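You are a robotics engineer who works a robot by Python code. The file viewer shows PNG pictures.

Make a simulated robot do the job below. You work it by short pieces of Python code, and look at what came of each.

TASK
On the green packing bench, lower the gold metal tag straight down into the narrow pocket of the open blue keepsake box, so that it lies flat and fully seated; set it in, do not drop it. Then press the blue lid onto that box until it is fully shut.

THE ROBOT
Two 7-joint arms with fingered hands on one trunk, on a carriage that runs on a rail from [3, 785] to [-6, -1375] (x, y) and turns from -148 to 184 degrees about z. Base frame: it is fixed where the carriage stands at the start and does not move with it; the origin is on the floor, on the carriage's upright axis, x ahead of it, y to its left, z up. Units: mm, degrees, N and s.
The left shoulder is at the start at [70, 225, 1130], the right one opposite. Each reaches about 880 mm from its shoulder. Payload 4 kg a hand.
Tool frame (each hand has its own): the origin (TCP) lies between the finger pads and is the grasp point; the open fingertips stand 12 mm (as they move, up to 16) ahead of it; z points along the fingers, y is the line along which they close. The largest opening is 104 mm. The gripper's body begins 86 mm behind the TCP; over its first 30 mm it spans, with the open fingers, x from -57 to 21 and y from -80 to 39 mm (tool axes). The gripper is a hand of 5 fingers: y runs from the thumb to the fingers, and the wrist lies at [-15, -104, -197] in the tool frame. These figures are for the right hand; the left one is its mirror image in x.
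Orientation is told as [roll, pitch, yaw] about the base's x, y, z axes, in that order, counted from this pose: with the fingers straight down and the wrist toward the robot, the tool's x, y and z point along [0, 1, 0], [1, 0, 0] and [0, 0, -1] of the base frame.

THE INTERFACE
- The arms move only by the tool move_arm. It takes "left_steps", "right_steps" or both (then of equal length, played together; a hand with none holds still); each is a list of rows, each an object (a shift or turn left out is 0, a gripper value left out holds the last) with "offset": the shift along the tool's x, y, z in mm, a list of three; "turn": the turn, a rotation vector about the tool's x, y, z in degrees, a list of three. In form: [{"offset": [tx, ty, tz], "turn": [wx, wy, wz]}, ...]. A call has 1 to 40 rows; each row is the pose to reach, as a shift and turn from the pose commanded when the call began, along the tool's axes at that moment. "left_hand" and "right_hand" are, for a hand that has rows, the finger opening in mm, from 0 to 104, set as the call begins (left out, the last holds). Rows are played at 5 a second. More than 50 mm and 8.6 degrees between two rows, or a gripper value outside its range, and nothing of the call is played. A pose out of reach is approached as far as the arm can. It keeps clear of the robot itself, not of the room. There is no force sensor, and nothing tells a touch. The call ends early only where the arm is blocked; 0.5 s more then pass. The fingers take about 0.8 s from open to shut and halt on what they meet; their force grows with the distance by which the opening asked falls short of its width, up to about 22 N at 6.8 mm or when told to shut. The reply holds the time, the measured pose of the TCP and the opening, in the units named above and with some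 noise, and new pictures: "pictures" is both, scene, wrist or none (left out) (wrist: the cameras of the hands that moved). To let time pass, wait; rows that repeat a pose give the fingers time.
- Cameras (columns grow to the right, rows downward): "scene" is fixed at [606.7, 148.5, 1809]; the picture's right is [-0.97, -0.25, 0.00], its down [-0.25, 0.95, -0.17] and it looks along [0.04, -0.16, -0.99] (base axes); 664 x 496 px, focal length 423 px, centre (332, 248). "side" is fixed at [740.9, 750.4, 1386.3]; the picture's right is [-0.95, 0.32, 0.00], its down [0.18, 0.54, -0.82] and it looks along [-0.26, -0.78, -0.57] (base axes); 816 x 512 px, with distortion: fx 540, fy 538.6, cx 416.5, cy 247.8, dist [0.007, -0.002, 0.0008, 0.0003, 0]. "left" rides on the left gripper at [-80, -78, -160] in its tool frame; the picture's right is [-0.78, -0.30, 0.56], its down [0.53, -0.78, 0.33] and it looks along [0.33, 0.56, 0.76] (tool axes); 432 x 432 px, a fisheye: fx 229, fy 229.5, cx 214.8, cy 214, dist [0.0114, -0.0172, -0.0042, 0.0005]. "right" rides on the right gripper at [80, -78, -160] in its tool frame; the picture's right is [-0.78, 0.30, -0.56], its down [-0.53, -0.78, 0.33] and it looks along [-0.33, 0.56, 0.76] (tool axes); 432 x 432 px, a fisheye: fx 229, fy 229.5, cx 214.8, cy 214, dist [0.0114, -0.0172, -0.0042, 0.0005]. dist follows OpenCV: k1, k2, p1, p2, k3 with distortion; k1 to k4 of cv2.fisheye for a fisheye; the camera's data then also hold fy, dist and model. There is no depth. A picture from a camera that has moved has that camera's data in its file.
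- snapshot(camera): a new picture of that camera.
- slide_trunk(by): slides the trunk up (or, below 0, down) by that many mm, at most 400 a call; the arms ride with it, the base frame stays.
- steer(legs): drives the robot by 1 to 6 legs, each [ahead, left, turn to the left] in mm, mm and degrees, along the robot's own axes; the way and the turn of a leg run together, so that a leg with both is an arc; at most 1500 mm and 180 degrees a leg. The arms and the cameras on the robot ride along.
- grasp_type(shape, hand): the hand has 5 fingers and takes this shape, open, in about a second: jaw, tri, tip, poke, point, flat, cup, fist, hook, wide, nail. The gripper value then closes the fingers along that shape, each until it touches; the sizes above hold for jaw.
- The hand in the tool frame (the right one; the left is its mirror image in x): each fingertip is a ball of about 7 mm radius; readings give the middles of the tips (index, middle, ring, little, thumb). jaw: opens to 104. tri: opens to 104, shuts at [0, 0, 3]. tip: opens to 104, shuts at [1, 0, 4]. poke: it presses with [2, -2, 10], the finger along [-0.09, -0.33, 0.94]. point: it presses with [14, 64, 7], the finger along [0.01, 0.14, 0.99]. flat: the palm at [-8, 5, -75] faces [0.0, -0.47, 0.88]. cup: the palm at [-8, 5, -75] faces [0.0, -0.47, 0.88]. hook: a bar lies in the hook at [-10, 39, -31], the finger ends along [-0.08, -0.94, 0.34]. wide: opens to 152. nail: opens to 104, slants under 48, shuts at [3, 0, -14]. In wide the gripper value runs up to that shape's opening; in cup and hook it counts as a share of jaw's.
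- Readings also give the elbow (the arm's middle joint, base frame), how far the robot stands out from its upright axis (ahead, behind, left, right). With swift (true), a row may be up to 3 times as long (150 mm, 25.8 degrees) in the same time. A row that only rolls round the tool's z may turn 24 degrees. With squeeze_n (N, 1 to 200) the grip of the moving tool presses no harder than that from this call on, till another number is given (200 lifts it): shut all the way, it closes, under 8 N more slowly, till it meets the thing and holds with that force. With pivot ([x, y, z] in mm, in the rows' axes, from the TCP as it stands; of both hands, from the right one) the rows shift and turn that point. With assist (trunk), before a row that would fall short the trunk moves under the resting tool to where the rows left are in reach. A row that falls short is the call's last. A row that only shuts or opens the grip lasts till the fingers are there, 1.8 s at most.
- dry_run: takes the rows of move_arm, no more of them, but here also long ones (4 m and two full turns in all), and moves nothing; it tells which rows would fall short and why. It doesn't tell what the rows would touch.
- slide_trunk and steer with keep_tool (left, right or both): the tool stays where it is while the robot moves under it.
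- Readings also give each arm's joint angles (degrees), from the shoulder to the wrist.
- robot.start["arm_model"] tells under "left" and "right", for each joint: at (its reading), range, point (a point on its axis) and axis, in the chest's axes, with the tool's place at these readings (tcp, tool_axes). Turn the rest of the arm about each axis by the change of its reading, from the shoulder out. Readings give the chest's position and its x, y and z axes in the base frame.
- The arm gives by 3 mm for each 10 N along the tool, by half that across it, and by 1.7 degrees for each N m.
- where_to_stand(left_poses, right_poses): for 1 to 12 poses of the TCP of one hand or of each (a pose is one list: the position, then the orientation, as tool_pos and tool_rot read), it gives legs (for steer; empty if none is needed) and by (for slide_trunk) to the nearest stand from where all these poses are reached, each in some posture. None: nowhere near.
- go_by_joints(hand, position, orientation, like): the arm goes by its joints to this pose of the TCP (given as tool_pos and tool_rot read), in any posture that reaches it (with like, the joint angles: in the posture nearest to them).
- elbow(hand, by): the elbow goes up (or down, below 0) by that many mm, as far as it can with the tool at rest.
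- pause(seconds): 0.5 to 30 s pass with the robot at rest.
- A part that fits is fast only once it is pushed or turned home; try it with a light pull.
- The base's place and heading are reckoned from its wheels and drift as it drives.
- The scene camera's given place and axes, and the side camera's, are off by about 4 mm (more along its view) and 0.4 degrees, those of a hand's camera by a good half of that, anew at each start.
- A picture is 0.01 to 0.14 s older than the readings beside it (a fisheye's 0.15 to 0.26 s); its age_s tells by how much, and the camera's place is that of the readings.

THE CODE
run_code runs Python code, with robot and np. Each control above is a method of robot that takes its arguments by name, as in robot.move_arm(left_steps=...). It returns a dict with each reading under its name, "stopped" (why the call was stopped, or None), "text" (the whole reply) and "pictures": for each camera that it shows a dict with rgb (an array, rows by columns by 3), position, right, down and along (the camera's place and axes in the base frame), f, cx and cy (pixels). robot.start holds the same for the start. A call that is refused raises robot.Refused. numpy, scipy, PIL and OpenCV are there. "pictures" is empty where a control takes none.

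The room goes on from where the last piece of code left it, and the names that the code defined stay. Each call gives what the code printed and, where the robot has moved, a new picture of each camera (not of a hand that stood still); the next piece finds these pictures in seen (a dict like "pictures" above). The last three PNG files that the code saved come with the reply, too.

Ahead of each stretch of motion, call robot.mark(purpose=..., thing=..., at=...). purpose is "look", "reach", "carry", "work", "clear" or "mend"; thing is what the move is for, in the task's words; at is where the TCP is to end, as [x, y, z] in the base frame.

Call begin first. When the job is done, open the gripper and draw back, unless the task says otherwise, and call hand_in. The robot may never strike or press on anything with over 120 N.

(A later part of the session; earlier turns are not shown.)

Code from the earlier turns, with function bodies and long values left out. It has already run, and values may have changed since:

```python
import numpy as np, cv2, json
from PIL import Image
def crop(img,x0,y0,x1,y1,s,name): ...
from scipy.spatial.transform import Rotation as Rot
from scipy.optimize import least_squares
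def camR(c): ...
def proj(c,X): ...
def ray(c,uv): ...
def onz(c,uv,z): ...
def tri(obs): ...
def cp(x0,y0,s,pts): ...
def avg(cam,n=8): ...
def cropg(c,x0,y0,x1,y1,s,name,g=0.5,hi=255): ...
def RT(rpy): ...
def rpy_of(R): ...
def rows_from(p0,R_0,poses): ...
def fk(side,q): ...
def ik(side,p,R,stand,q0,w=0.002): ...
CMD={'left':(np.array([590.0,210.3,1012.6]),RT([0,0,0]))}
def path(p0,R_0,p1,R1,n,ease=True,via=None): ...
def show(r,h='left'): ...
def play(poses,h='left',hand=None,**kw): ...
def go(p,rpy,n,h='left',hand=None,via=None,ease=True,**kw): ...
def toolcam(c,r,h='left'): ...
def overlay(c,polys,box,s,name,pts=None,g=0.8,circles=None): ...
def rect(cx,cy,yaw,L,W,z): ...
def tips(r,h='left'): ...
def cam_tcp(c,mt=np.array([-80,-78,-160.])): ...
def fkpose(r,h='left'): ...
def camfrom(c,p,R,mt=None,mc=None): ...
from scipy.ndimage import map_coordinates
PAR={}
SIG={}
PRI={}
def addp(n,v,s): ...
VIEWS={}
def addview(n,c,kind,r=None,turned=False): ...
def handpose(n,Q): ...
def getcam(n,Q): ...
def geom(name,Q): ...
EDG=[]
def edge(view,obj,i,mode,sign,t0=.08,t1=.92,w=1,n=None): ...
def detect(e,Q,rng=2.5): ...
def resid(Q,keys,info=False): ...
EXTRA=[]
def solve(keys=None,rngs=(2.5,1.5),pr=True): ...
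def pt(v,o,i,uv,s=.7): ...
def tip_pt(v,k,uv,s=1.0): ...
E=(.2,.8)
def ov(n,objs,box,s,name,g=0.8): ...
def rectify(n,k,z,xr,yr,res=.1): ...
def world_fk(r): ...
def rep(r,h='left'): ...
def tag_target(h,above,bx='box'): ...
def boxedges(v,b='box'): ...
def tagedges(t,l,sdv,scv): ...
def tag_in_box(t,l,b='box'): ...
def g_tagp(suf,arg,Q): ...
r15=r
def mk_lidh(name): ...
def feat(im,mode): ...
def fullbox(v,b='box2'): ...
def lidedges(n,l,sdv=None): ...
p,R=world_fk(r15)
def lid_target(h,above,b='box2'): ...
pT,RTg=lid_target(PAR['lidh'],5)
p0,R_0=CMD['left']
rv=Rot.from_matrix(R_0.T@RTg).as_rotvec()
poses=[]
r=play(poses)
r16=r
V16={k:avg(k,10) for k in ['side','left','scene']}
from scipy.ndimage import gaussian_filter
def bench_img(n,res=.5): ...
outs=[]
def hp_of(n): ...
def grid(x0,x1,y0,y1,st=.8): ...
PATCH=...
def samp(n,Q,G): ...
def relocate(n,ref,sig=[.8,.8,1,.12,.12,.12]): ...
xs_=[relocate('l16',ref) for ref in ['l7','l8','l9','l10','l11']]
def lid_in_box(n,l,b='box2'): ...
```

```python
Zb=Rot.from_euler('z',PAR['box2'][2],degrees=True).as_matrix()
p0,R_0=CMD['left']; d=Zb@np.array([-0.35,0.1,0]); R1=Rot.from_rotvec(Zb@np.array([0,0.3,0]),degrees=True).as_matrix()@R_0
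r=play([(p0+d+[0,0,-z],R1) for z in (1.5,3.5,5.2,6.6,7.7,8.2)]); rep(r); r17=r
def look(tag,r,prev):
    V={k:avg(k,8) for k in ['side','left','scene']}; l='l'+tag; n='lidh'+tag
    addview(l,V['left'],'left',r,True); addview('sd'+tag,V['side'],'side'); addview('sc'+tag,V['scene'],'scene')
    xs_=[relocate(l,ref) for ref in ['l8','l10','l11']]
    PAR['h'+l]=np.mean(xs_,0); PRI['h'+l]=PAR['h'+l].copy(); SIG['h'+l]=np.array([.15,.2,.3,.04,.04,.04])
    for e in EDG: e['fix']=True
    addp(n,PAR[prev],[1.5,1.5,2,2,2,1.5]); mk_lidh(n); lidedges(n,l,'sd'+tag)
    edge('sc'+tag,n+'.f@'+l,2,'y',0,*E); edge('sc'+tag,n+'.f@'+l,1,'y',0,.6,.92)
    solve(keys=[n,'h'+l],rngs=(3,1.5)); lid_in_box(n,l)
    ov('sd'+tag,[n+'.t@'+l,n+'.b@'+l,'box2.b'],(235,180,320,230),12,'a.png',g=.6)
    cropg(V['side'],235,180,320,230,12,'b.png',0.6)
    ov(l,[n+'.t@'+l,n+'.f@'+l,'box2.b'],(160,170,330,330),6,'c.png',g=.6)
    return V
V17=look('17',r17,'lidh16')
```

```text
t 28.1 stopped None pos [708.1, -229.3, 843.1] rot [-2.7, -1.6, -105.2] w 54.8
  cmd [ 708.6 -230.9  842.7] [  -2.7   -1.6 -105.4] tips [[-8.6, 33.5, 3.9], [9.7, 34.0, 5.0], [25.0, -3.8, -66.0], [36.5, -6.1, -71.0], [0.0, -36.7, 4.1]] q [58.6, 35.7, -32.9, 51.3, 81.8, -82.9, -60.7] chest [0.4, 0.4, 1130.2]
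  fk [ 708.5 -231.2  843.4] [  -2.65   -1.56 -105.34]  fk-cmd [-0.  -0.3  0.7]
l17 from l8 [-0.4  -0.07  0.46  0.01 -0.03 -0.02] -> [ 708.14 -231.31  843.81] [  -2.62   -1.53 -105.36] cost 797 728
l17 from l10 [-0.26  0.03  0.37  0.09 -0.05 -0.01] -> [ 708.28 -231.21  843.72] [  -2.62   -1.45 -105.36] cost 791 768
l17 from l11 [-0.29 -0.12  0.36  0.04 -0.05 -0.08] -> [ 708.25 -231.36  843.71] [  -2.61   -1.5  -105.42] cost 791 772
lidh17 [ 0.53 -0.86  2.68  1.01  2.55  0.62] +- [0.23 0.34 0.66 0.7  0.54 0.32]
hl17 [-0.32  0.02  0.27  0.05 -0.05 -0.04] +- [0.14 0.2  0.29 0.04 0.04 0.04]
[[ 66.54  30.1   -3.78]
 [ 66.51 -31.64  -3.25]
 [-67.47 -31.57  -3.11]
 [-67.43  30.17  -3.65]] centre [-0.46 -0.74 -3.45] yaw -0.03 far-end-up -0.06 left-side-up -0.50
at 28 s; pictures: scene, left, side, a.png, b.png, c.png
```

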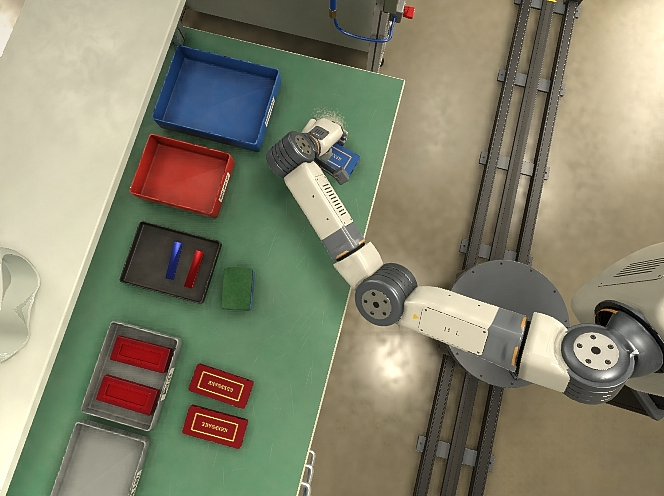

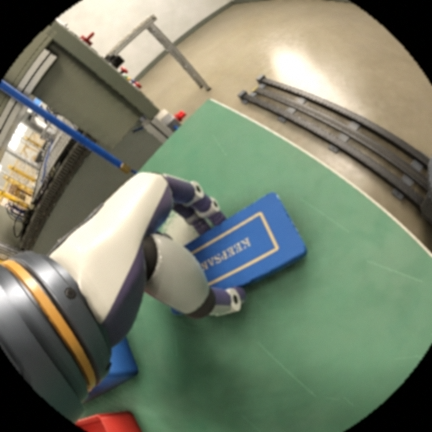

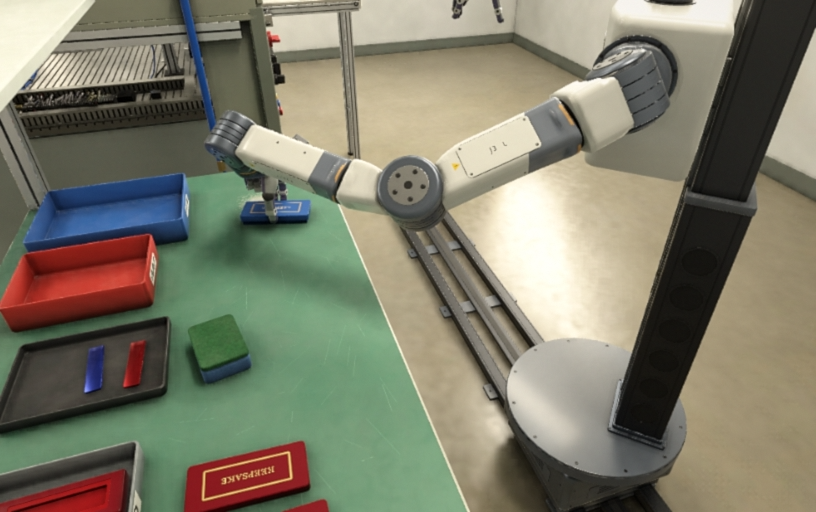

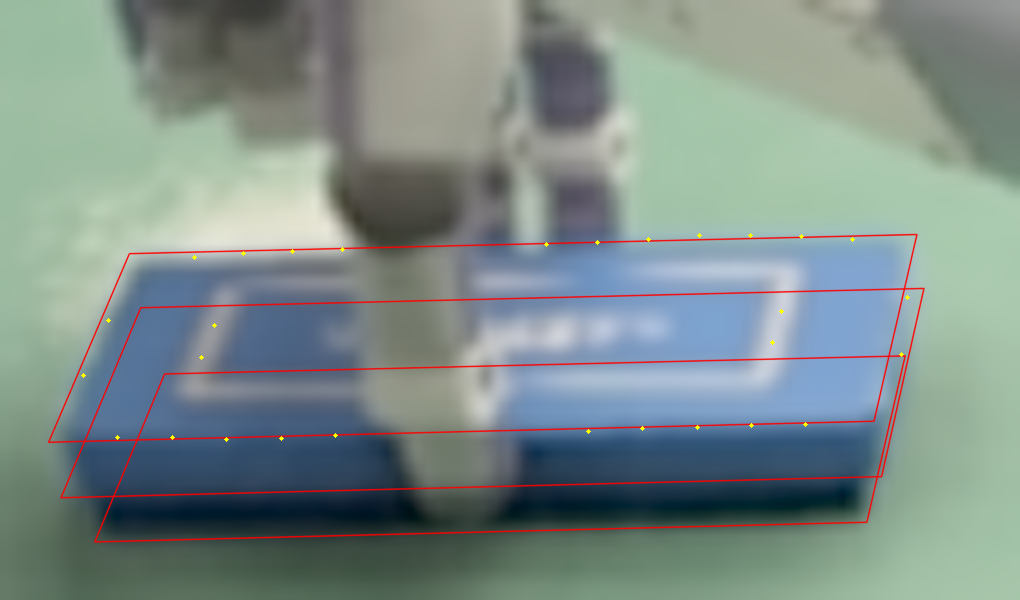

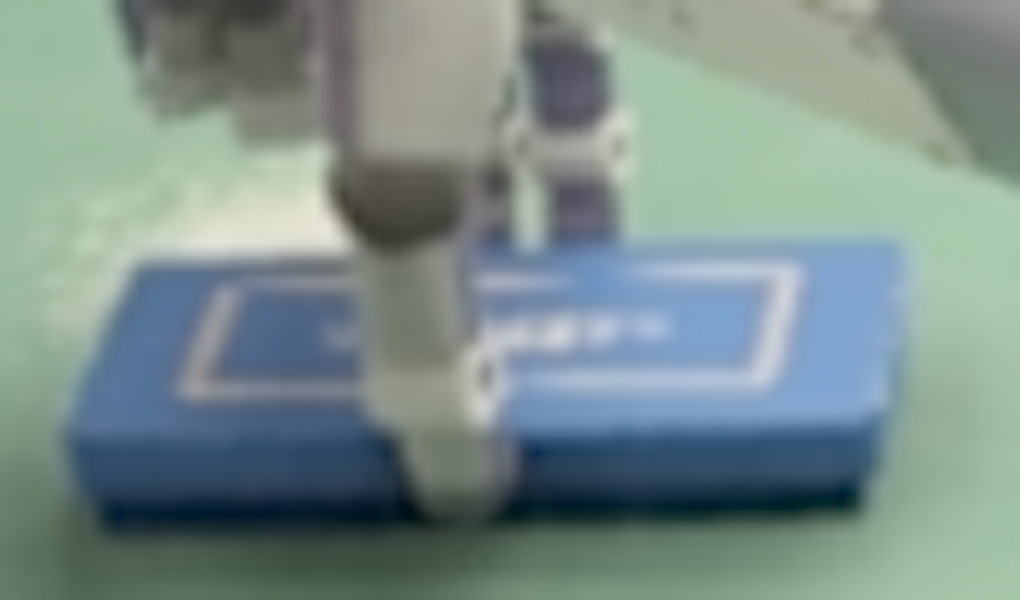

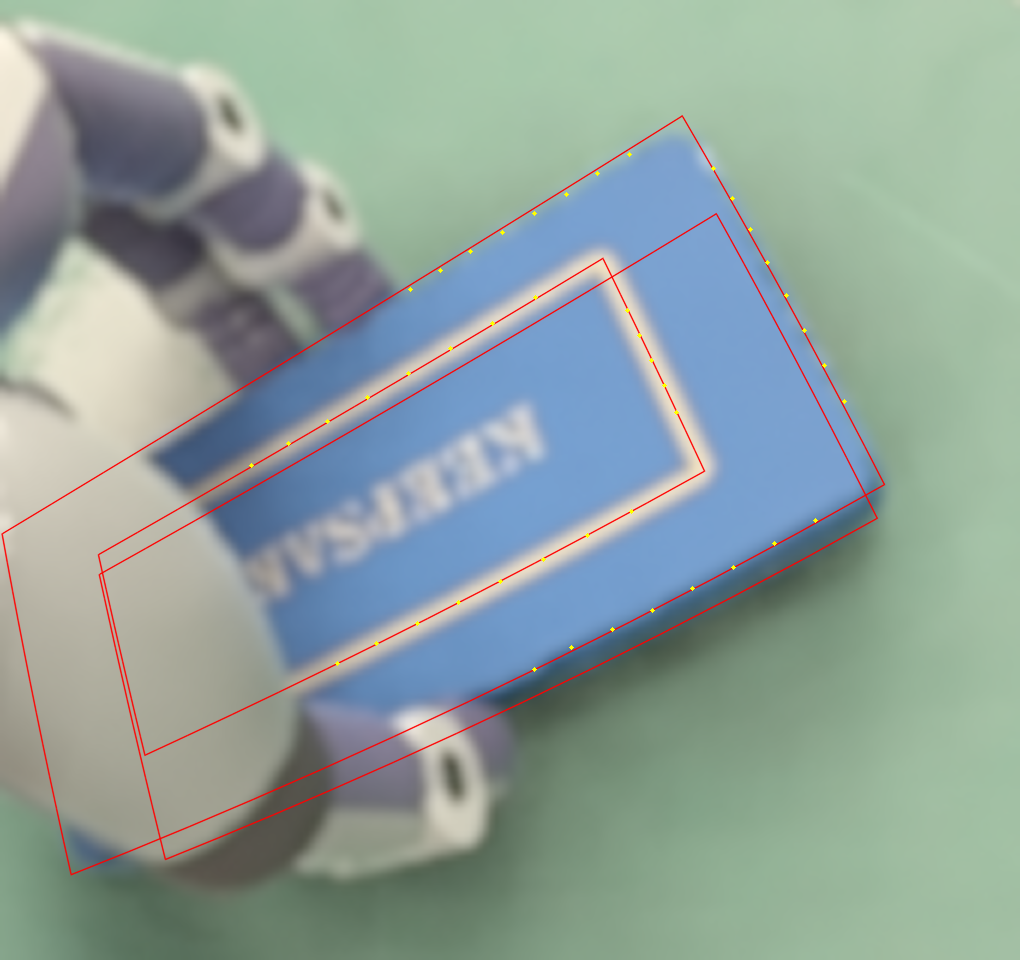

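```python
robot.mark(purpose='work',thing='blue lid onto the blue keepsake box',at=[708.6,-231,837])
p0,R_0=CMD['left']
r=play([(p0+[0,0,-z],R_0) for z in (1.5,3,4.5,5.6,6)]); rep(r); r18=r
V18=look('18',r18,'lidh17')
```

```text
t 29.2 stopped None pos [708.0, -230.0, 838.1] rot [-2.6, -1.7, -105.2] w 54.8
  cmd [ 708.6 -230.9  836.7] [  -2.7   -1.6 -105.4] tips [[-8.6, 33.5, 3.9], [9.7, 34.0, 5.0], [25.0, -3.8, -66.0], [36.5, -6.1, -71.0], [0.0, -36.7, 4.1]] q [58.3, 35.5, -32.8, 50.8, 81.8, -82.5, -61.3] chest [0.1, 0.6, 1130.3]
  fk [ 708.6 -231.3  838.8] [  -2.63   -1.69 -105.35]  fk-cmd [ 0.  -0.3  2.1]
l18 from l8 [-0.25 -0.08  0.19  0.05 -0.03  0.04] -> [ 708.37 -231.34  838.94] [  -2.61   -1.64 -105.31] cost 808 746
l18 from l10 [-0.11  0.02  0.09  0.1  -0.02  0.04] -> [ 708.5  -231.23  838.84] [  -2.63   -1.58 -105.32] cost 742 729
l18 from l11 [-0.15 -0.13  0.02  0.08 -0.   -0.03] -> [ 708.47 -231.39  838.77] [  -2.64   -1.61 -105.39] cost 774 768
lidh18 [ 0.46 -0.96  2.31  1.2   2.45  0.71] +- [0.23 0.33 0.65 0.69 0.53 0.32]
hl18 [-0.17 -0.03  0.07  0.08 -0.02  0.02] +- [0.14 0.19 0.28 0.04 0.04 0.04]
[[ 66.72  30.17  -8.31]
 [ 66.64 -31.57  -7.84]
 [-67.34 -31.39  -7.45]
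 [-67.25  30.35  -7.92]] centre [-0.31 -0.61 -7.88] yaw -0.08 far-end-up -0.17 left-side-up -0.43
at 29 s; pictures: scene, left, side, a.png, b.png, c.png
```

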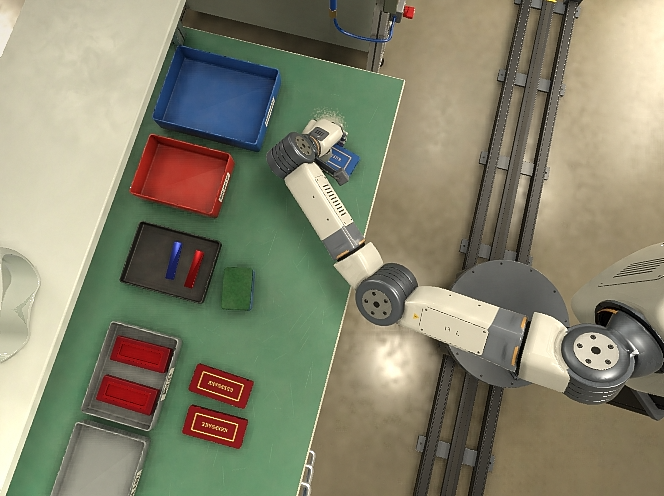

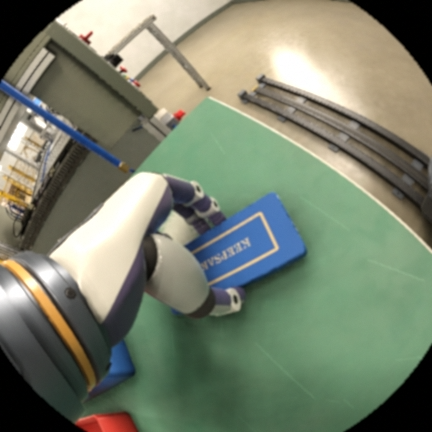

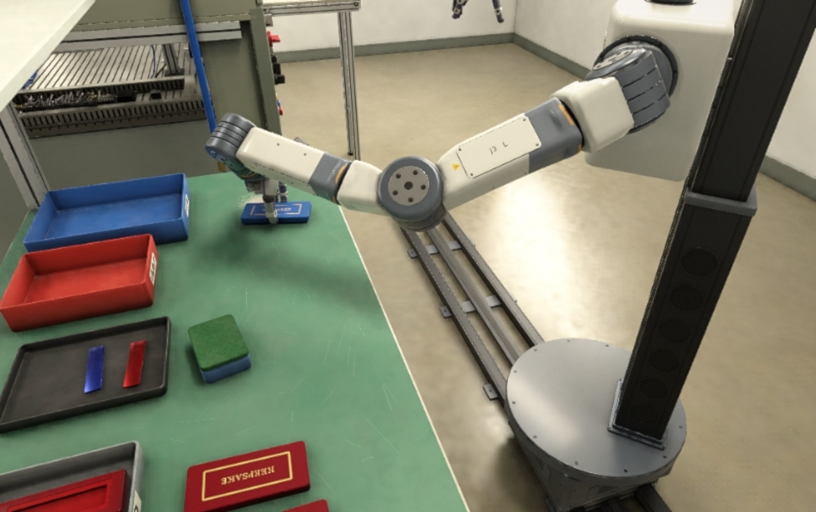

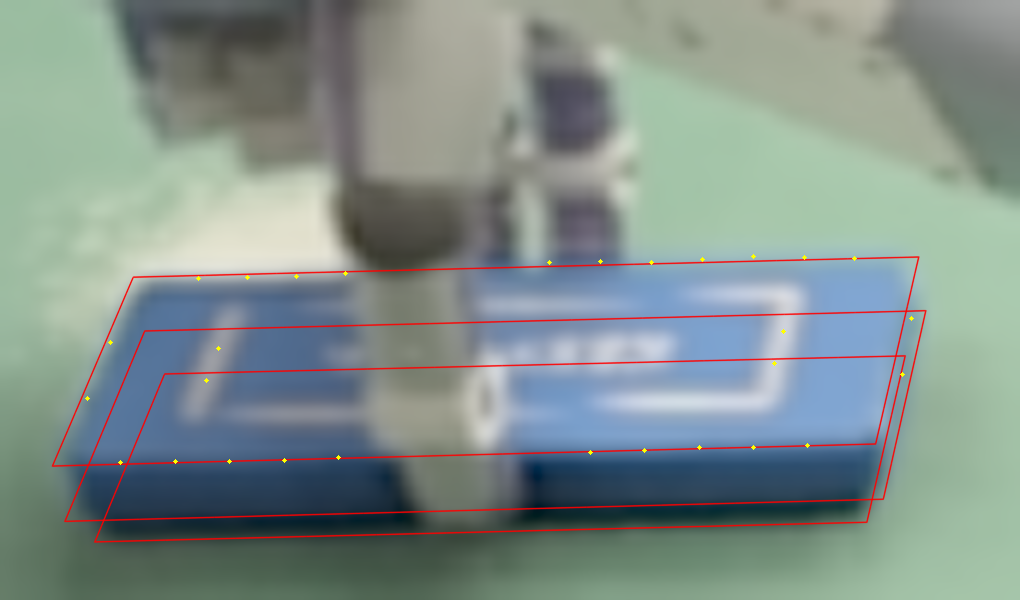

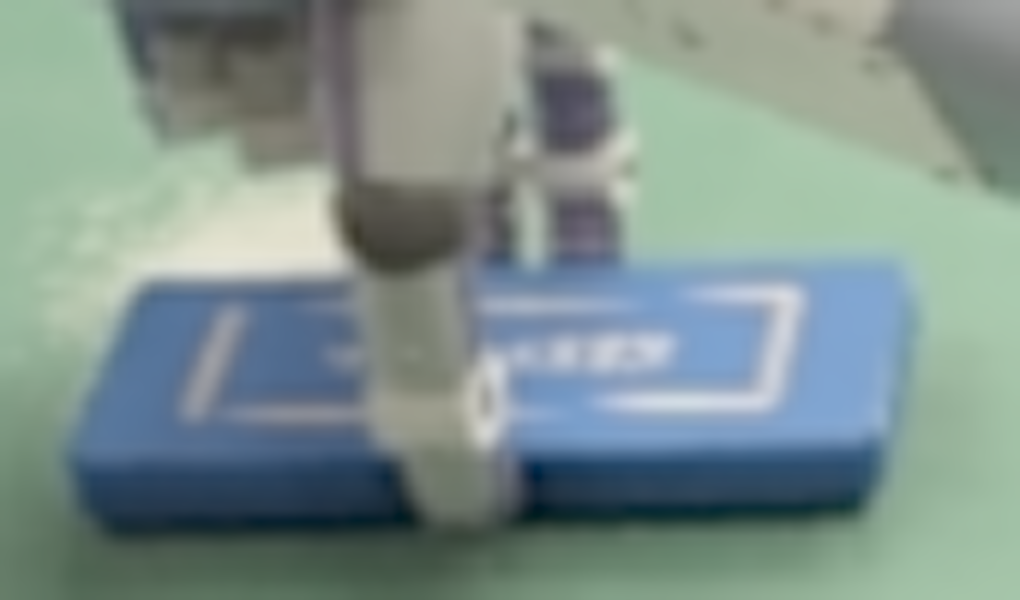

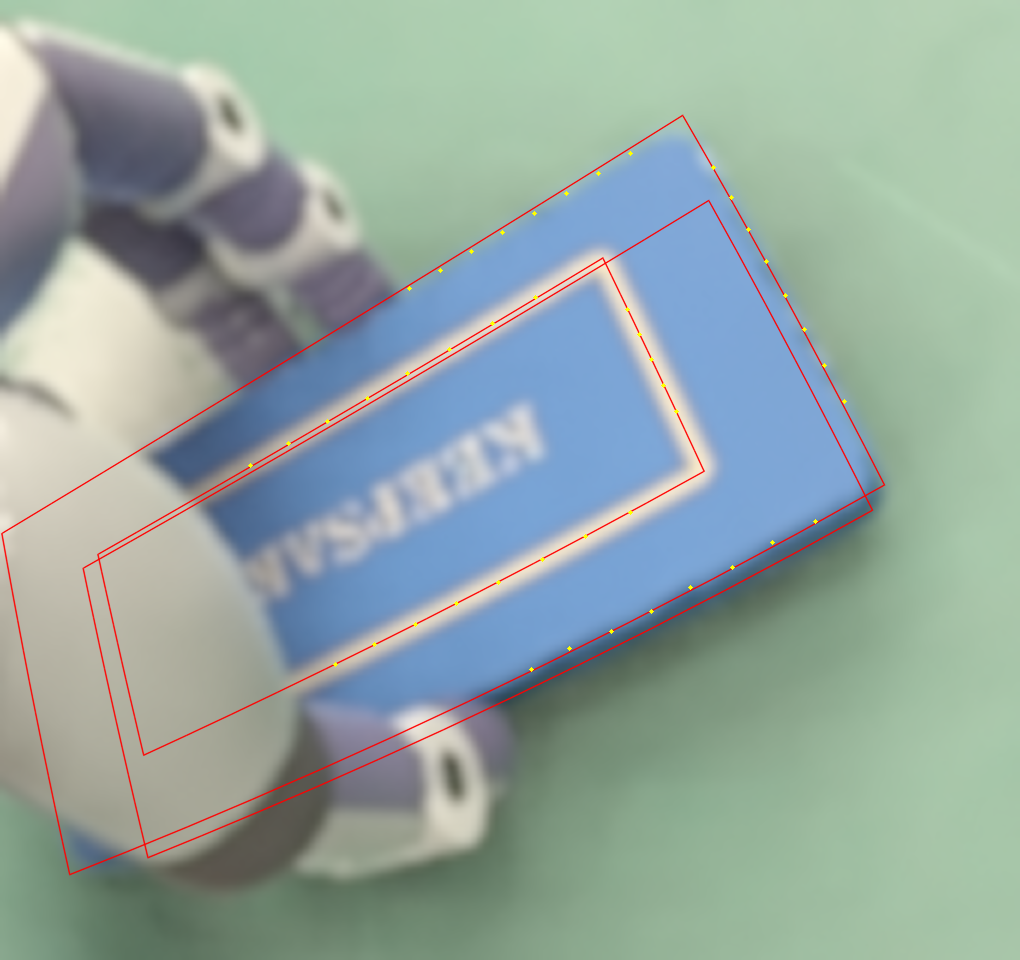

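```python
p0,R_0=CMD['left']
r=play([(p0+[0,0,-z],R_0) for z in (1.3,2.6,3.5,3.8)]); rep(r); r19=r
V19=look('19',r19,'lidh18')
```

```text
t 30.1 stopped None pos [709.3, -229.0, 838.0] rot [-2.5, -1.7, -105.2] w 54.9
  cmd [ 708.6 -230.9  832.9] [  -2.7   -1.6 -105.4] tips [[-8.6, 33.5, 3.9], [9.7, 34.0, 5.0], [25.0, -3.8, -66.0], [36.5, -6.1, -71.0], [0.0, -36.7, 4.1]] q [58.3, 35.3, -32.9, 50.5, 81.6, -82.3, -61.5] chest [-1.4, 0.6, 1130.8]
  fk [ 707.4 -232.1  837.1] [  -2.54   -1.55 -105.36]  fk-cmd [-1.2 -1.1  4.2]
l19 from l8 [ 1.15  0.11  0.13  0.01 -0.03 -0.  ] -> [ 708.51 -231.95  837.22] [  -2.51   -1.53 -105.37] cost 1719 729
l19 from l10 [ 1.25  0.38  0.07  0.11 -0.07  0.01] -> [ 708.61 -231.68  837.16] [  -2.49   -1.43 -105.35] cost 2031 723
l19 from l11 [ 1.25  0.31  0.01  0.07 -0.03 -0.04] -> [ 708.61 -231.76  837.1 ] [  -2.53   -1.47 -105.4 ] cost 2121 797
lidh19 [ 0.42 -1.26  1.24  1.62  2.58  0.56] +- [0.23 0.34 0.65 0.68 0.54 0.32]
hl19 [ 1.23  0.29  0.09  0.06 -0.04 -0.01] +- [0.14 0.19 0.28 0.04 0.04 0.04]
[[ 66.99  30.29  -8.31]
 [ 67.02 -31.44  -8.45]
 [-66.96 -31.51  -8.63]
 [-66.99  30.23  -8.49]] centre [ 0.02 -0.61 -8.47] yaw 0.03 far-end-up 0.08 left-side-up 0.13
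at 30 s; pictures: scene, side, a.png, b.png, c.png
```

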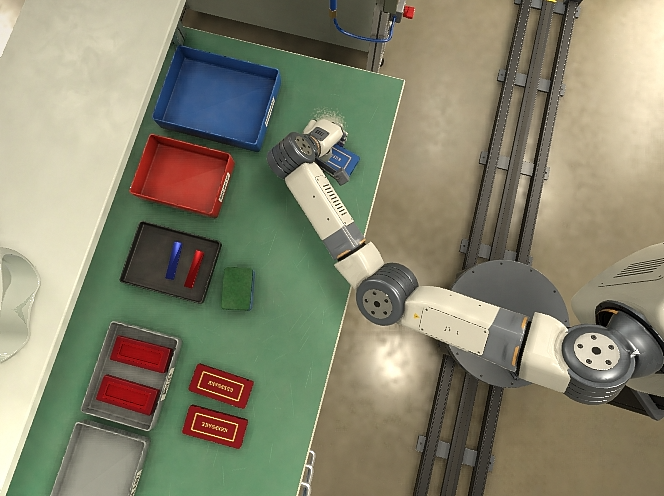

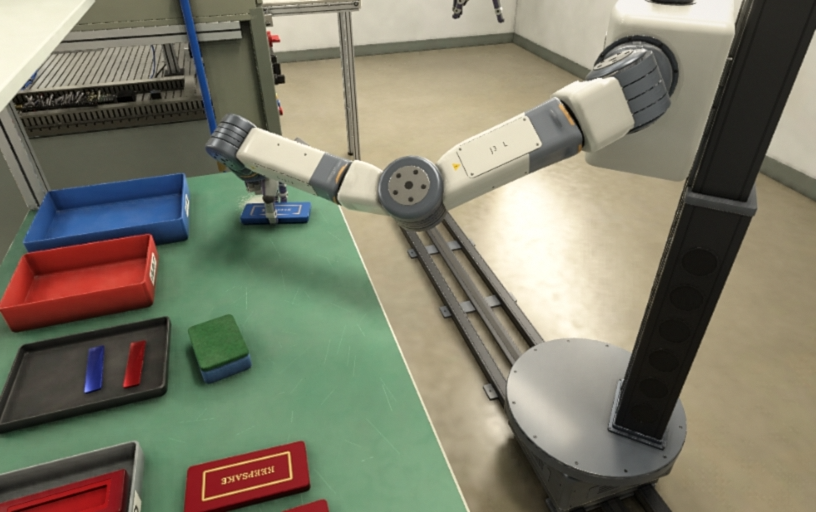

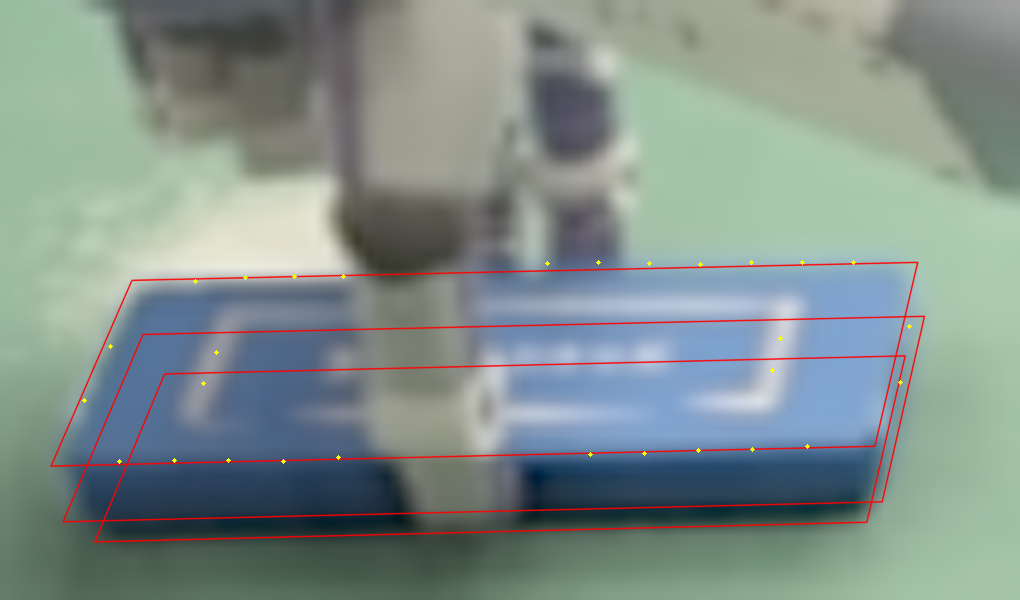

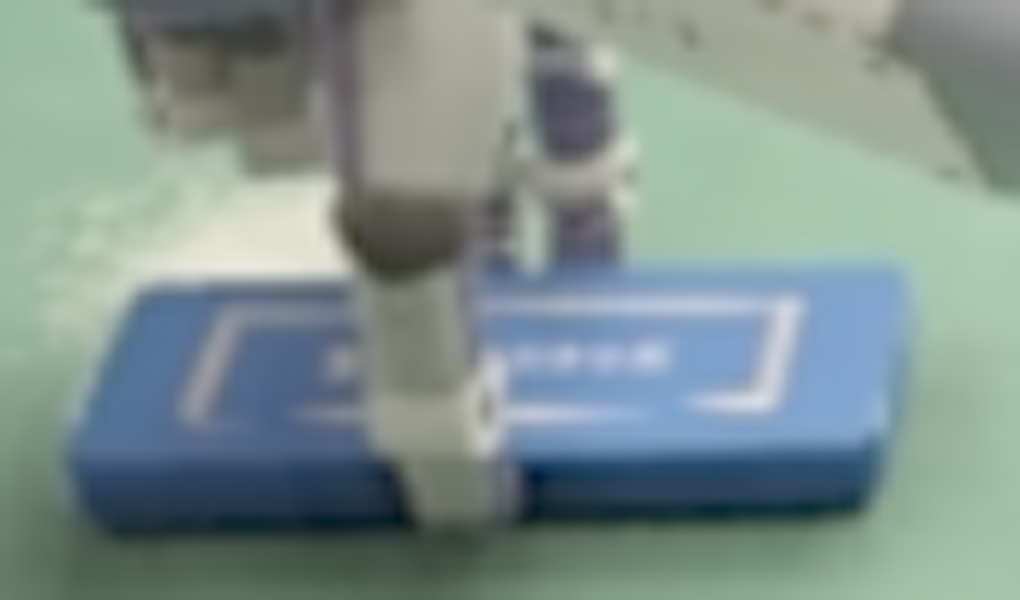

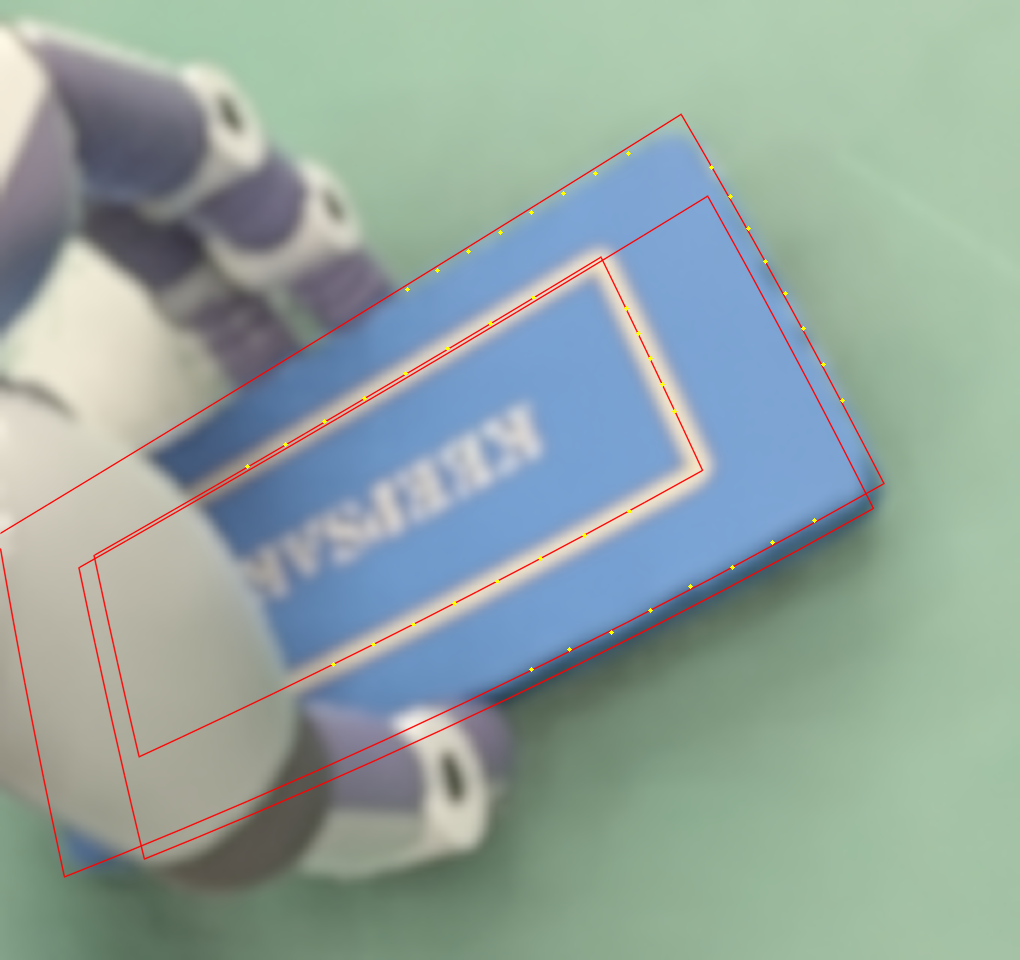

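```python
p0,R_0=CMD['left']
r=play([(p0+[0,0,-z],R_0) for z in (0.5,1.8,3.1,4.1,4.5)],hand=0,squeeze_n=20); rep(r); r20=r
V20=look('20',r20,'lidh19')
def sideshift(A,B,box):
    x0,y0,x1,y1=box; a=feat(A['rgbf'],'y'); b=feat(B['rgbf'],'y'); a=gaussian_filter(a,.8); b=gaussian_filter(b,.8)
    Y,X=np.mgrid[y0:y1,x0:x1].astype(float)
    f=lambda x:(map_coordinates(b,[Y+x[1],X+x[0]],order=3)*x[2]+x[3]-a[y0:y1,x0:x1]).ravel()
    return np.round(least_squares(f,[0,0,1,0]).x[:2],2)
for nm,A,B in [('18-19',V18,V19),('19-20',V19,V20)]:
    print(nm,'far',sideshift(A['side'],B['side'],(238,201,262,220)),'near',sideshift(A['side'],B['side'],(288,199,314,219)))
```

```text
t 31.5 stopped None pos [708.5, -229.5, 836.0] rot [-2.2, -1.5, -105.1] w 52.1
  cmd [ 708.6 -230.9  828.4] [  -2.7   -1.6 -105.4] tips [[-9.0, 33.2, 3.8], [9.1, 33.4, 3.2], [25.0, -3.8, -66.0], [36.5, -6.1, -71.0], [0.3, -35.6, 3.1]] q [58.0, 35.3, -32.8, 50.7, 81.5, -82.0, -61.6] chest [-1.9, 1.0, 1130.8]
  fk [ 706.7 -231.9  835.2] [  -2.34   -1.59 -105.36]  fk-cmd [-1.9 -1.   6.8]
l20 from l8 [ 1.56  0.03  0.52 -0.   -0.04  0.06] -> [ 708.25 -231.89  835.72] [  -2.3    -1.58 -105.3 ] cost 2224 741
l20 from l10 [ 1.69  0.14  0.36  0.07 -0.02  0.06] -> [ 708.39 -231.77  835.56] [  -2.34   -1.52 -105.31] cost 2564 772
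l20 from l11 [ 1.64  0.04  0.33  0.05 -0.03 -0.01] -> [ 708.34 -231.87  835.53] [  -2.33   -1.53 -105.37] cost 2552 740
lidh20 [ 0.48 -1.4  -0.38  2.14  2.51  0.46] +- [0.23 0.34 0.66 0.67 0.54 0.32]
hl20 [ 1.65  0.08  0.45  0.04 -0.03  0.04] +- [0.14 0.19 0.28 0.04 0.04 0.04]
[[ 66.85  30.6   -7.84]
 [ 67.03 -31.13  -8.47]
 [-66.94 -31.53  -8.92]
 [-67.13  30.2   -8.29]] centre [-0.05 -0.47 -8.38] yaw 0.17 far-end-up 0.19 left-side-up 0.59
18-19 far [-0.08  0.25] near [-0.02  0.39]
19-20 far [0.01 0.  ] near [-0.   -0.06]
at 31 s; pictures: scene, side, a.png, b.png, c.png
```

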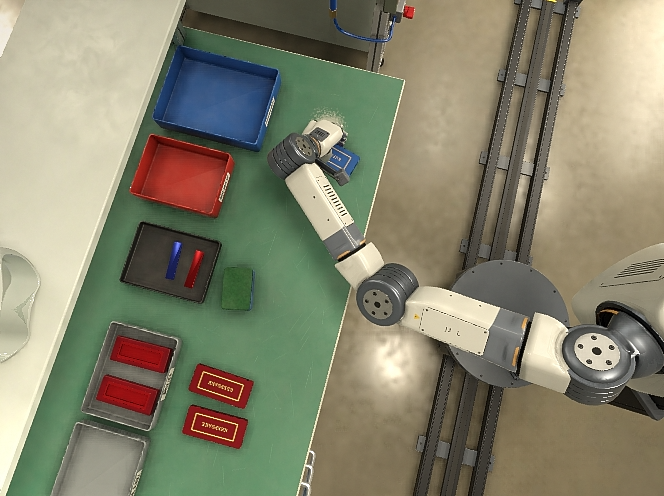

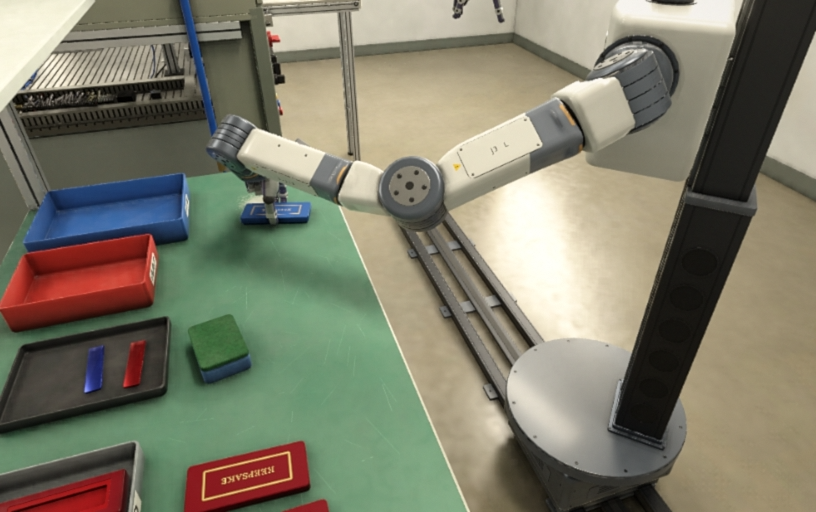

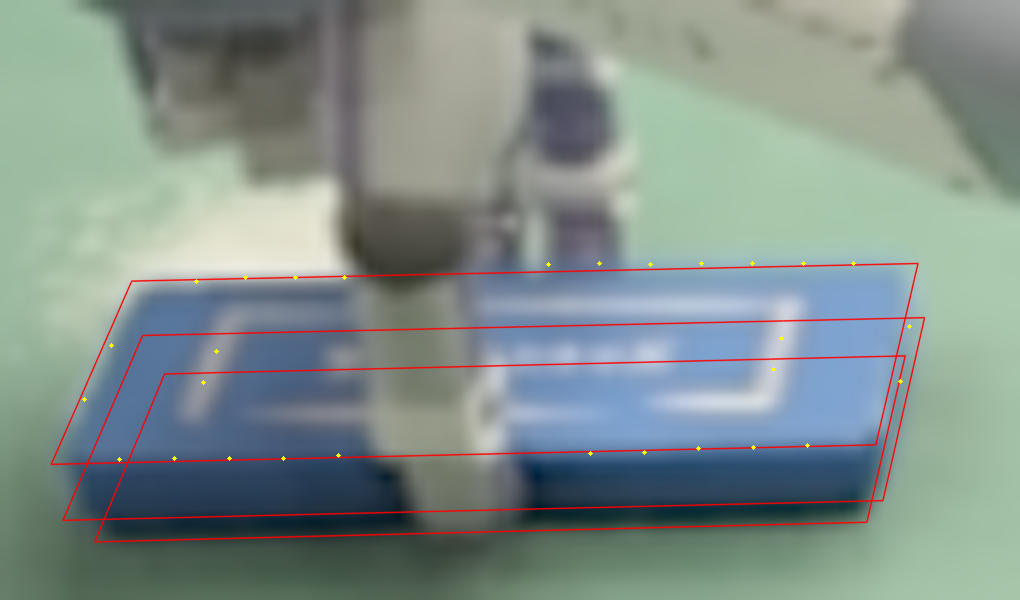

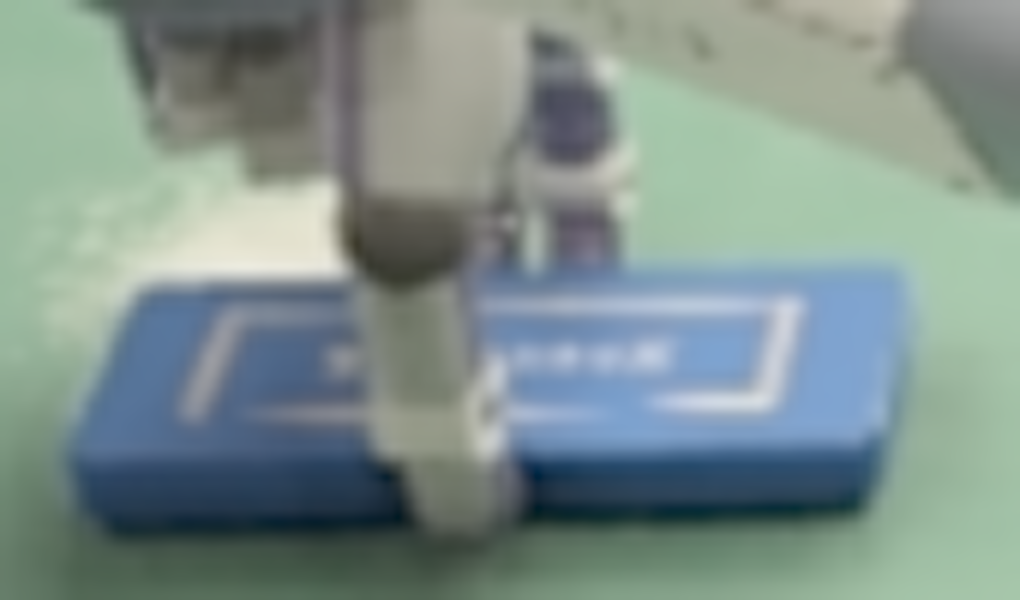

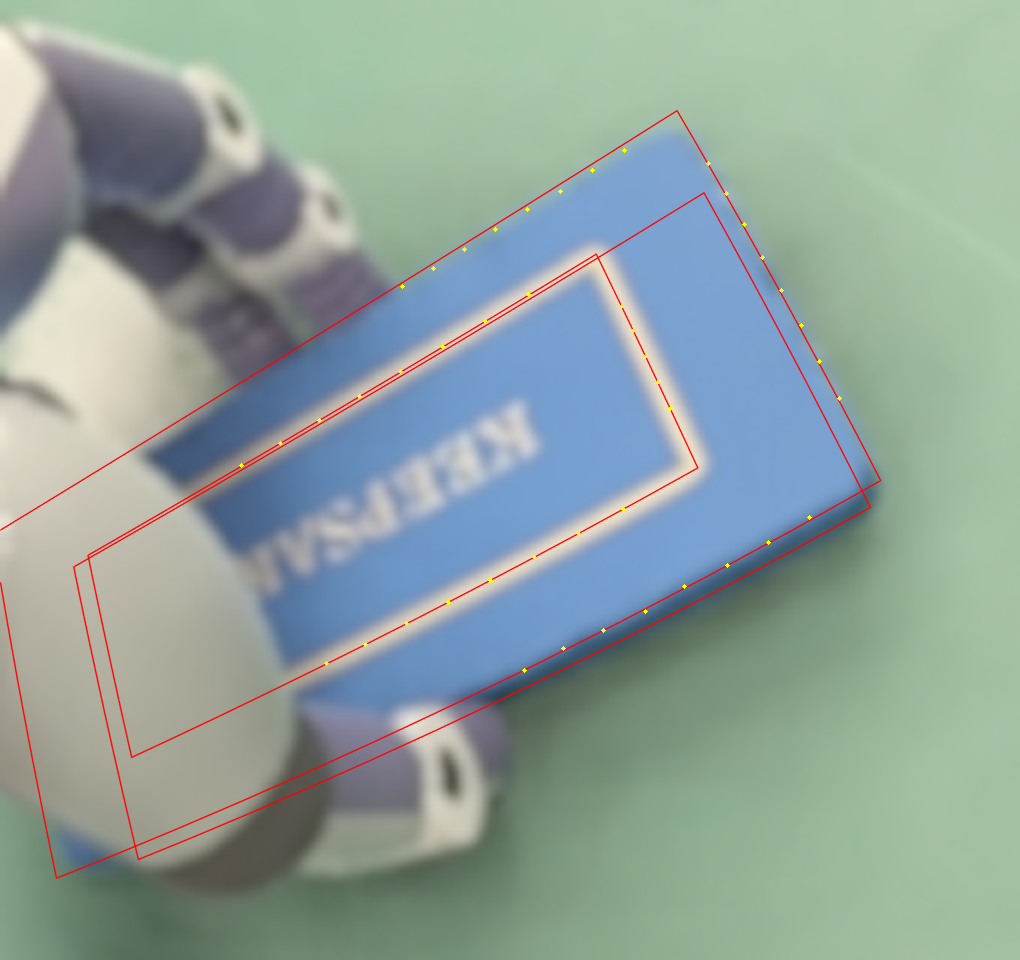

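```python
p0,R_0=CMD['left']
r=play([(np.r_[p0[:2],z],R_0) for z in (832,835.5,838,840,841,841.3)],hand=0,squeeze_n=14); rep(r); r21=r
V21=look('21',r21,'lidh20')
def colprof(V,x0,x1,sl=0):
    y=feat(V['side']['rgbf'],'y'); return y[212:229,x0:x1].mean(1).round(0)
for x0,x1 in [(246,258),(288,302)]:
    print(colprof(V20,x0,x1)); print(colprof(V21,x0,x1)); print(colprof(V17,x0,x1)); print()
a=np.vstack([V['side']['rgbf'][192:230,235:320] for V in (V20,V21,V17)])
cropg({'rgbf':a},0,0,85,114,10,'c.png',0.6)
```

```text
t 33.1 stopped None pos [708.7, -228.5, 841.6] rot [-2.6, -1.3, -105.2] w 53.3
  cmd [ 708.6 -230.9  841.3] [  -2.7   -1.6 -105.4] tips [[-7.6, 34.5, 4.6], [8.1, 34.1, 3.9], [25.0, -3.8, -66.0], [36.5, -6.1, -71.0], [0.2, -36.8, 2.6]] q [58.3, 35.7, -32.7, 51.5, 81.4, -82.9, -60.6] chest [0.4, 0.2, 1130.0]
  fk [ 708.4 -230.3  841.1] [  -2.62   -1.28 -105.26]  fk-cmd [-0.2  0.6 -0.2]
l21 from l8 [-0.08 -0.33 -0.19 -0.01 -0.04 -0.01] -> [ 708.33 -230.66  840.88] [  -2.58   -1.28 -105.27] cost 787 761
l21 from l10 [ 0.1  -0.09 -0.27  0.04 -0.01  0.02] -> [ 708.51 -230.42  840.79] [  -2.62   -1.23 -105.24] cost 797 793
l21 from l11 [ 0.01 -0.2  -0.29  0.04 -0.05 -0.05] -> [ 708.42 -230.53  840.77] [  -2.58   -1.23 -105.31] cost 836 828
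lidh21 [ 0.43 -1.52  0.96  2.    3.58  0.75] +- [0.23 0.33 0.64 0.67 0.54 0.32]
hl21 [-0.01 -0.18 -0.29  0.02 -0.04 -0.02] +- [0.14 0.19 0.28 0.04 0.04 0.04]
[[ 66.69  31.74  -3.03]
 [ 66.64 -29.99  -3.83]
 [-67.32 -29.84  -6.15]
 [-67.27  31.89  -5.34]] centre [-0.32  0.95 -4.59] yaw -0.06 far-end-up 0.99 left-side-up 0.75
[68. 66. 66. 57. 54. 51. 37. 27. 25. 21. 18. 11. 15. 31. 38. 41. 46.]
[65. 61. 56. 55. 47. 31. 24. 22. 20. 14. 11. 22. 24. 27. 31. 36. 46.]
[84. 64. 55. 54. 45. 35. 33. 30. 26. 15.  6.  8. 18. 34. 41. 43. 49.]

[136. 166. 128. 114. 106.  69.  37.  30.  28.  24.  12.  28.  61.  73.  80.  89. 102.]
[167. 130. 116. 110.  76.  43.  34.  33.  28.  16.  18.  33.  42.  57.  70.  82.  95.]
[134. 118. 110.  78.  45.  35.  34.  31.  20.  11.   9.  31.  64.  76.  81.  86.  96.]
at 33 s; pictures: scene, left, side, a.png, b.png, c.png
```

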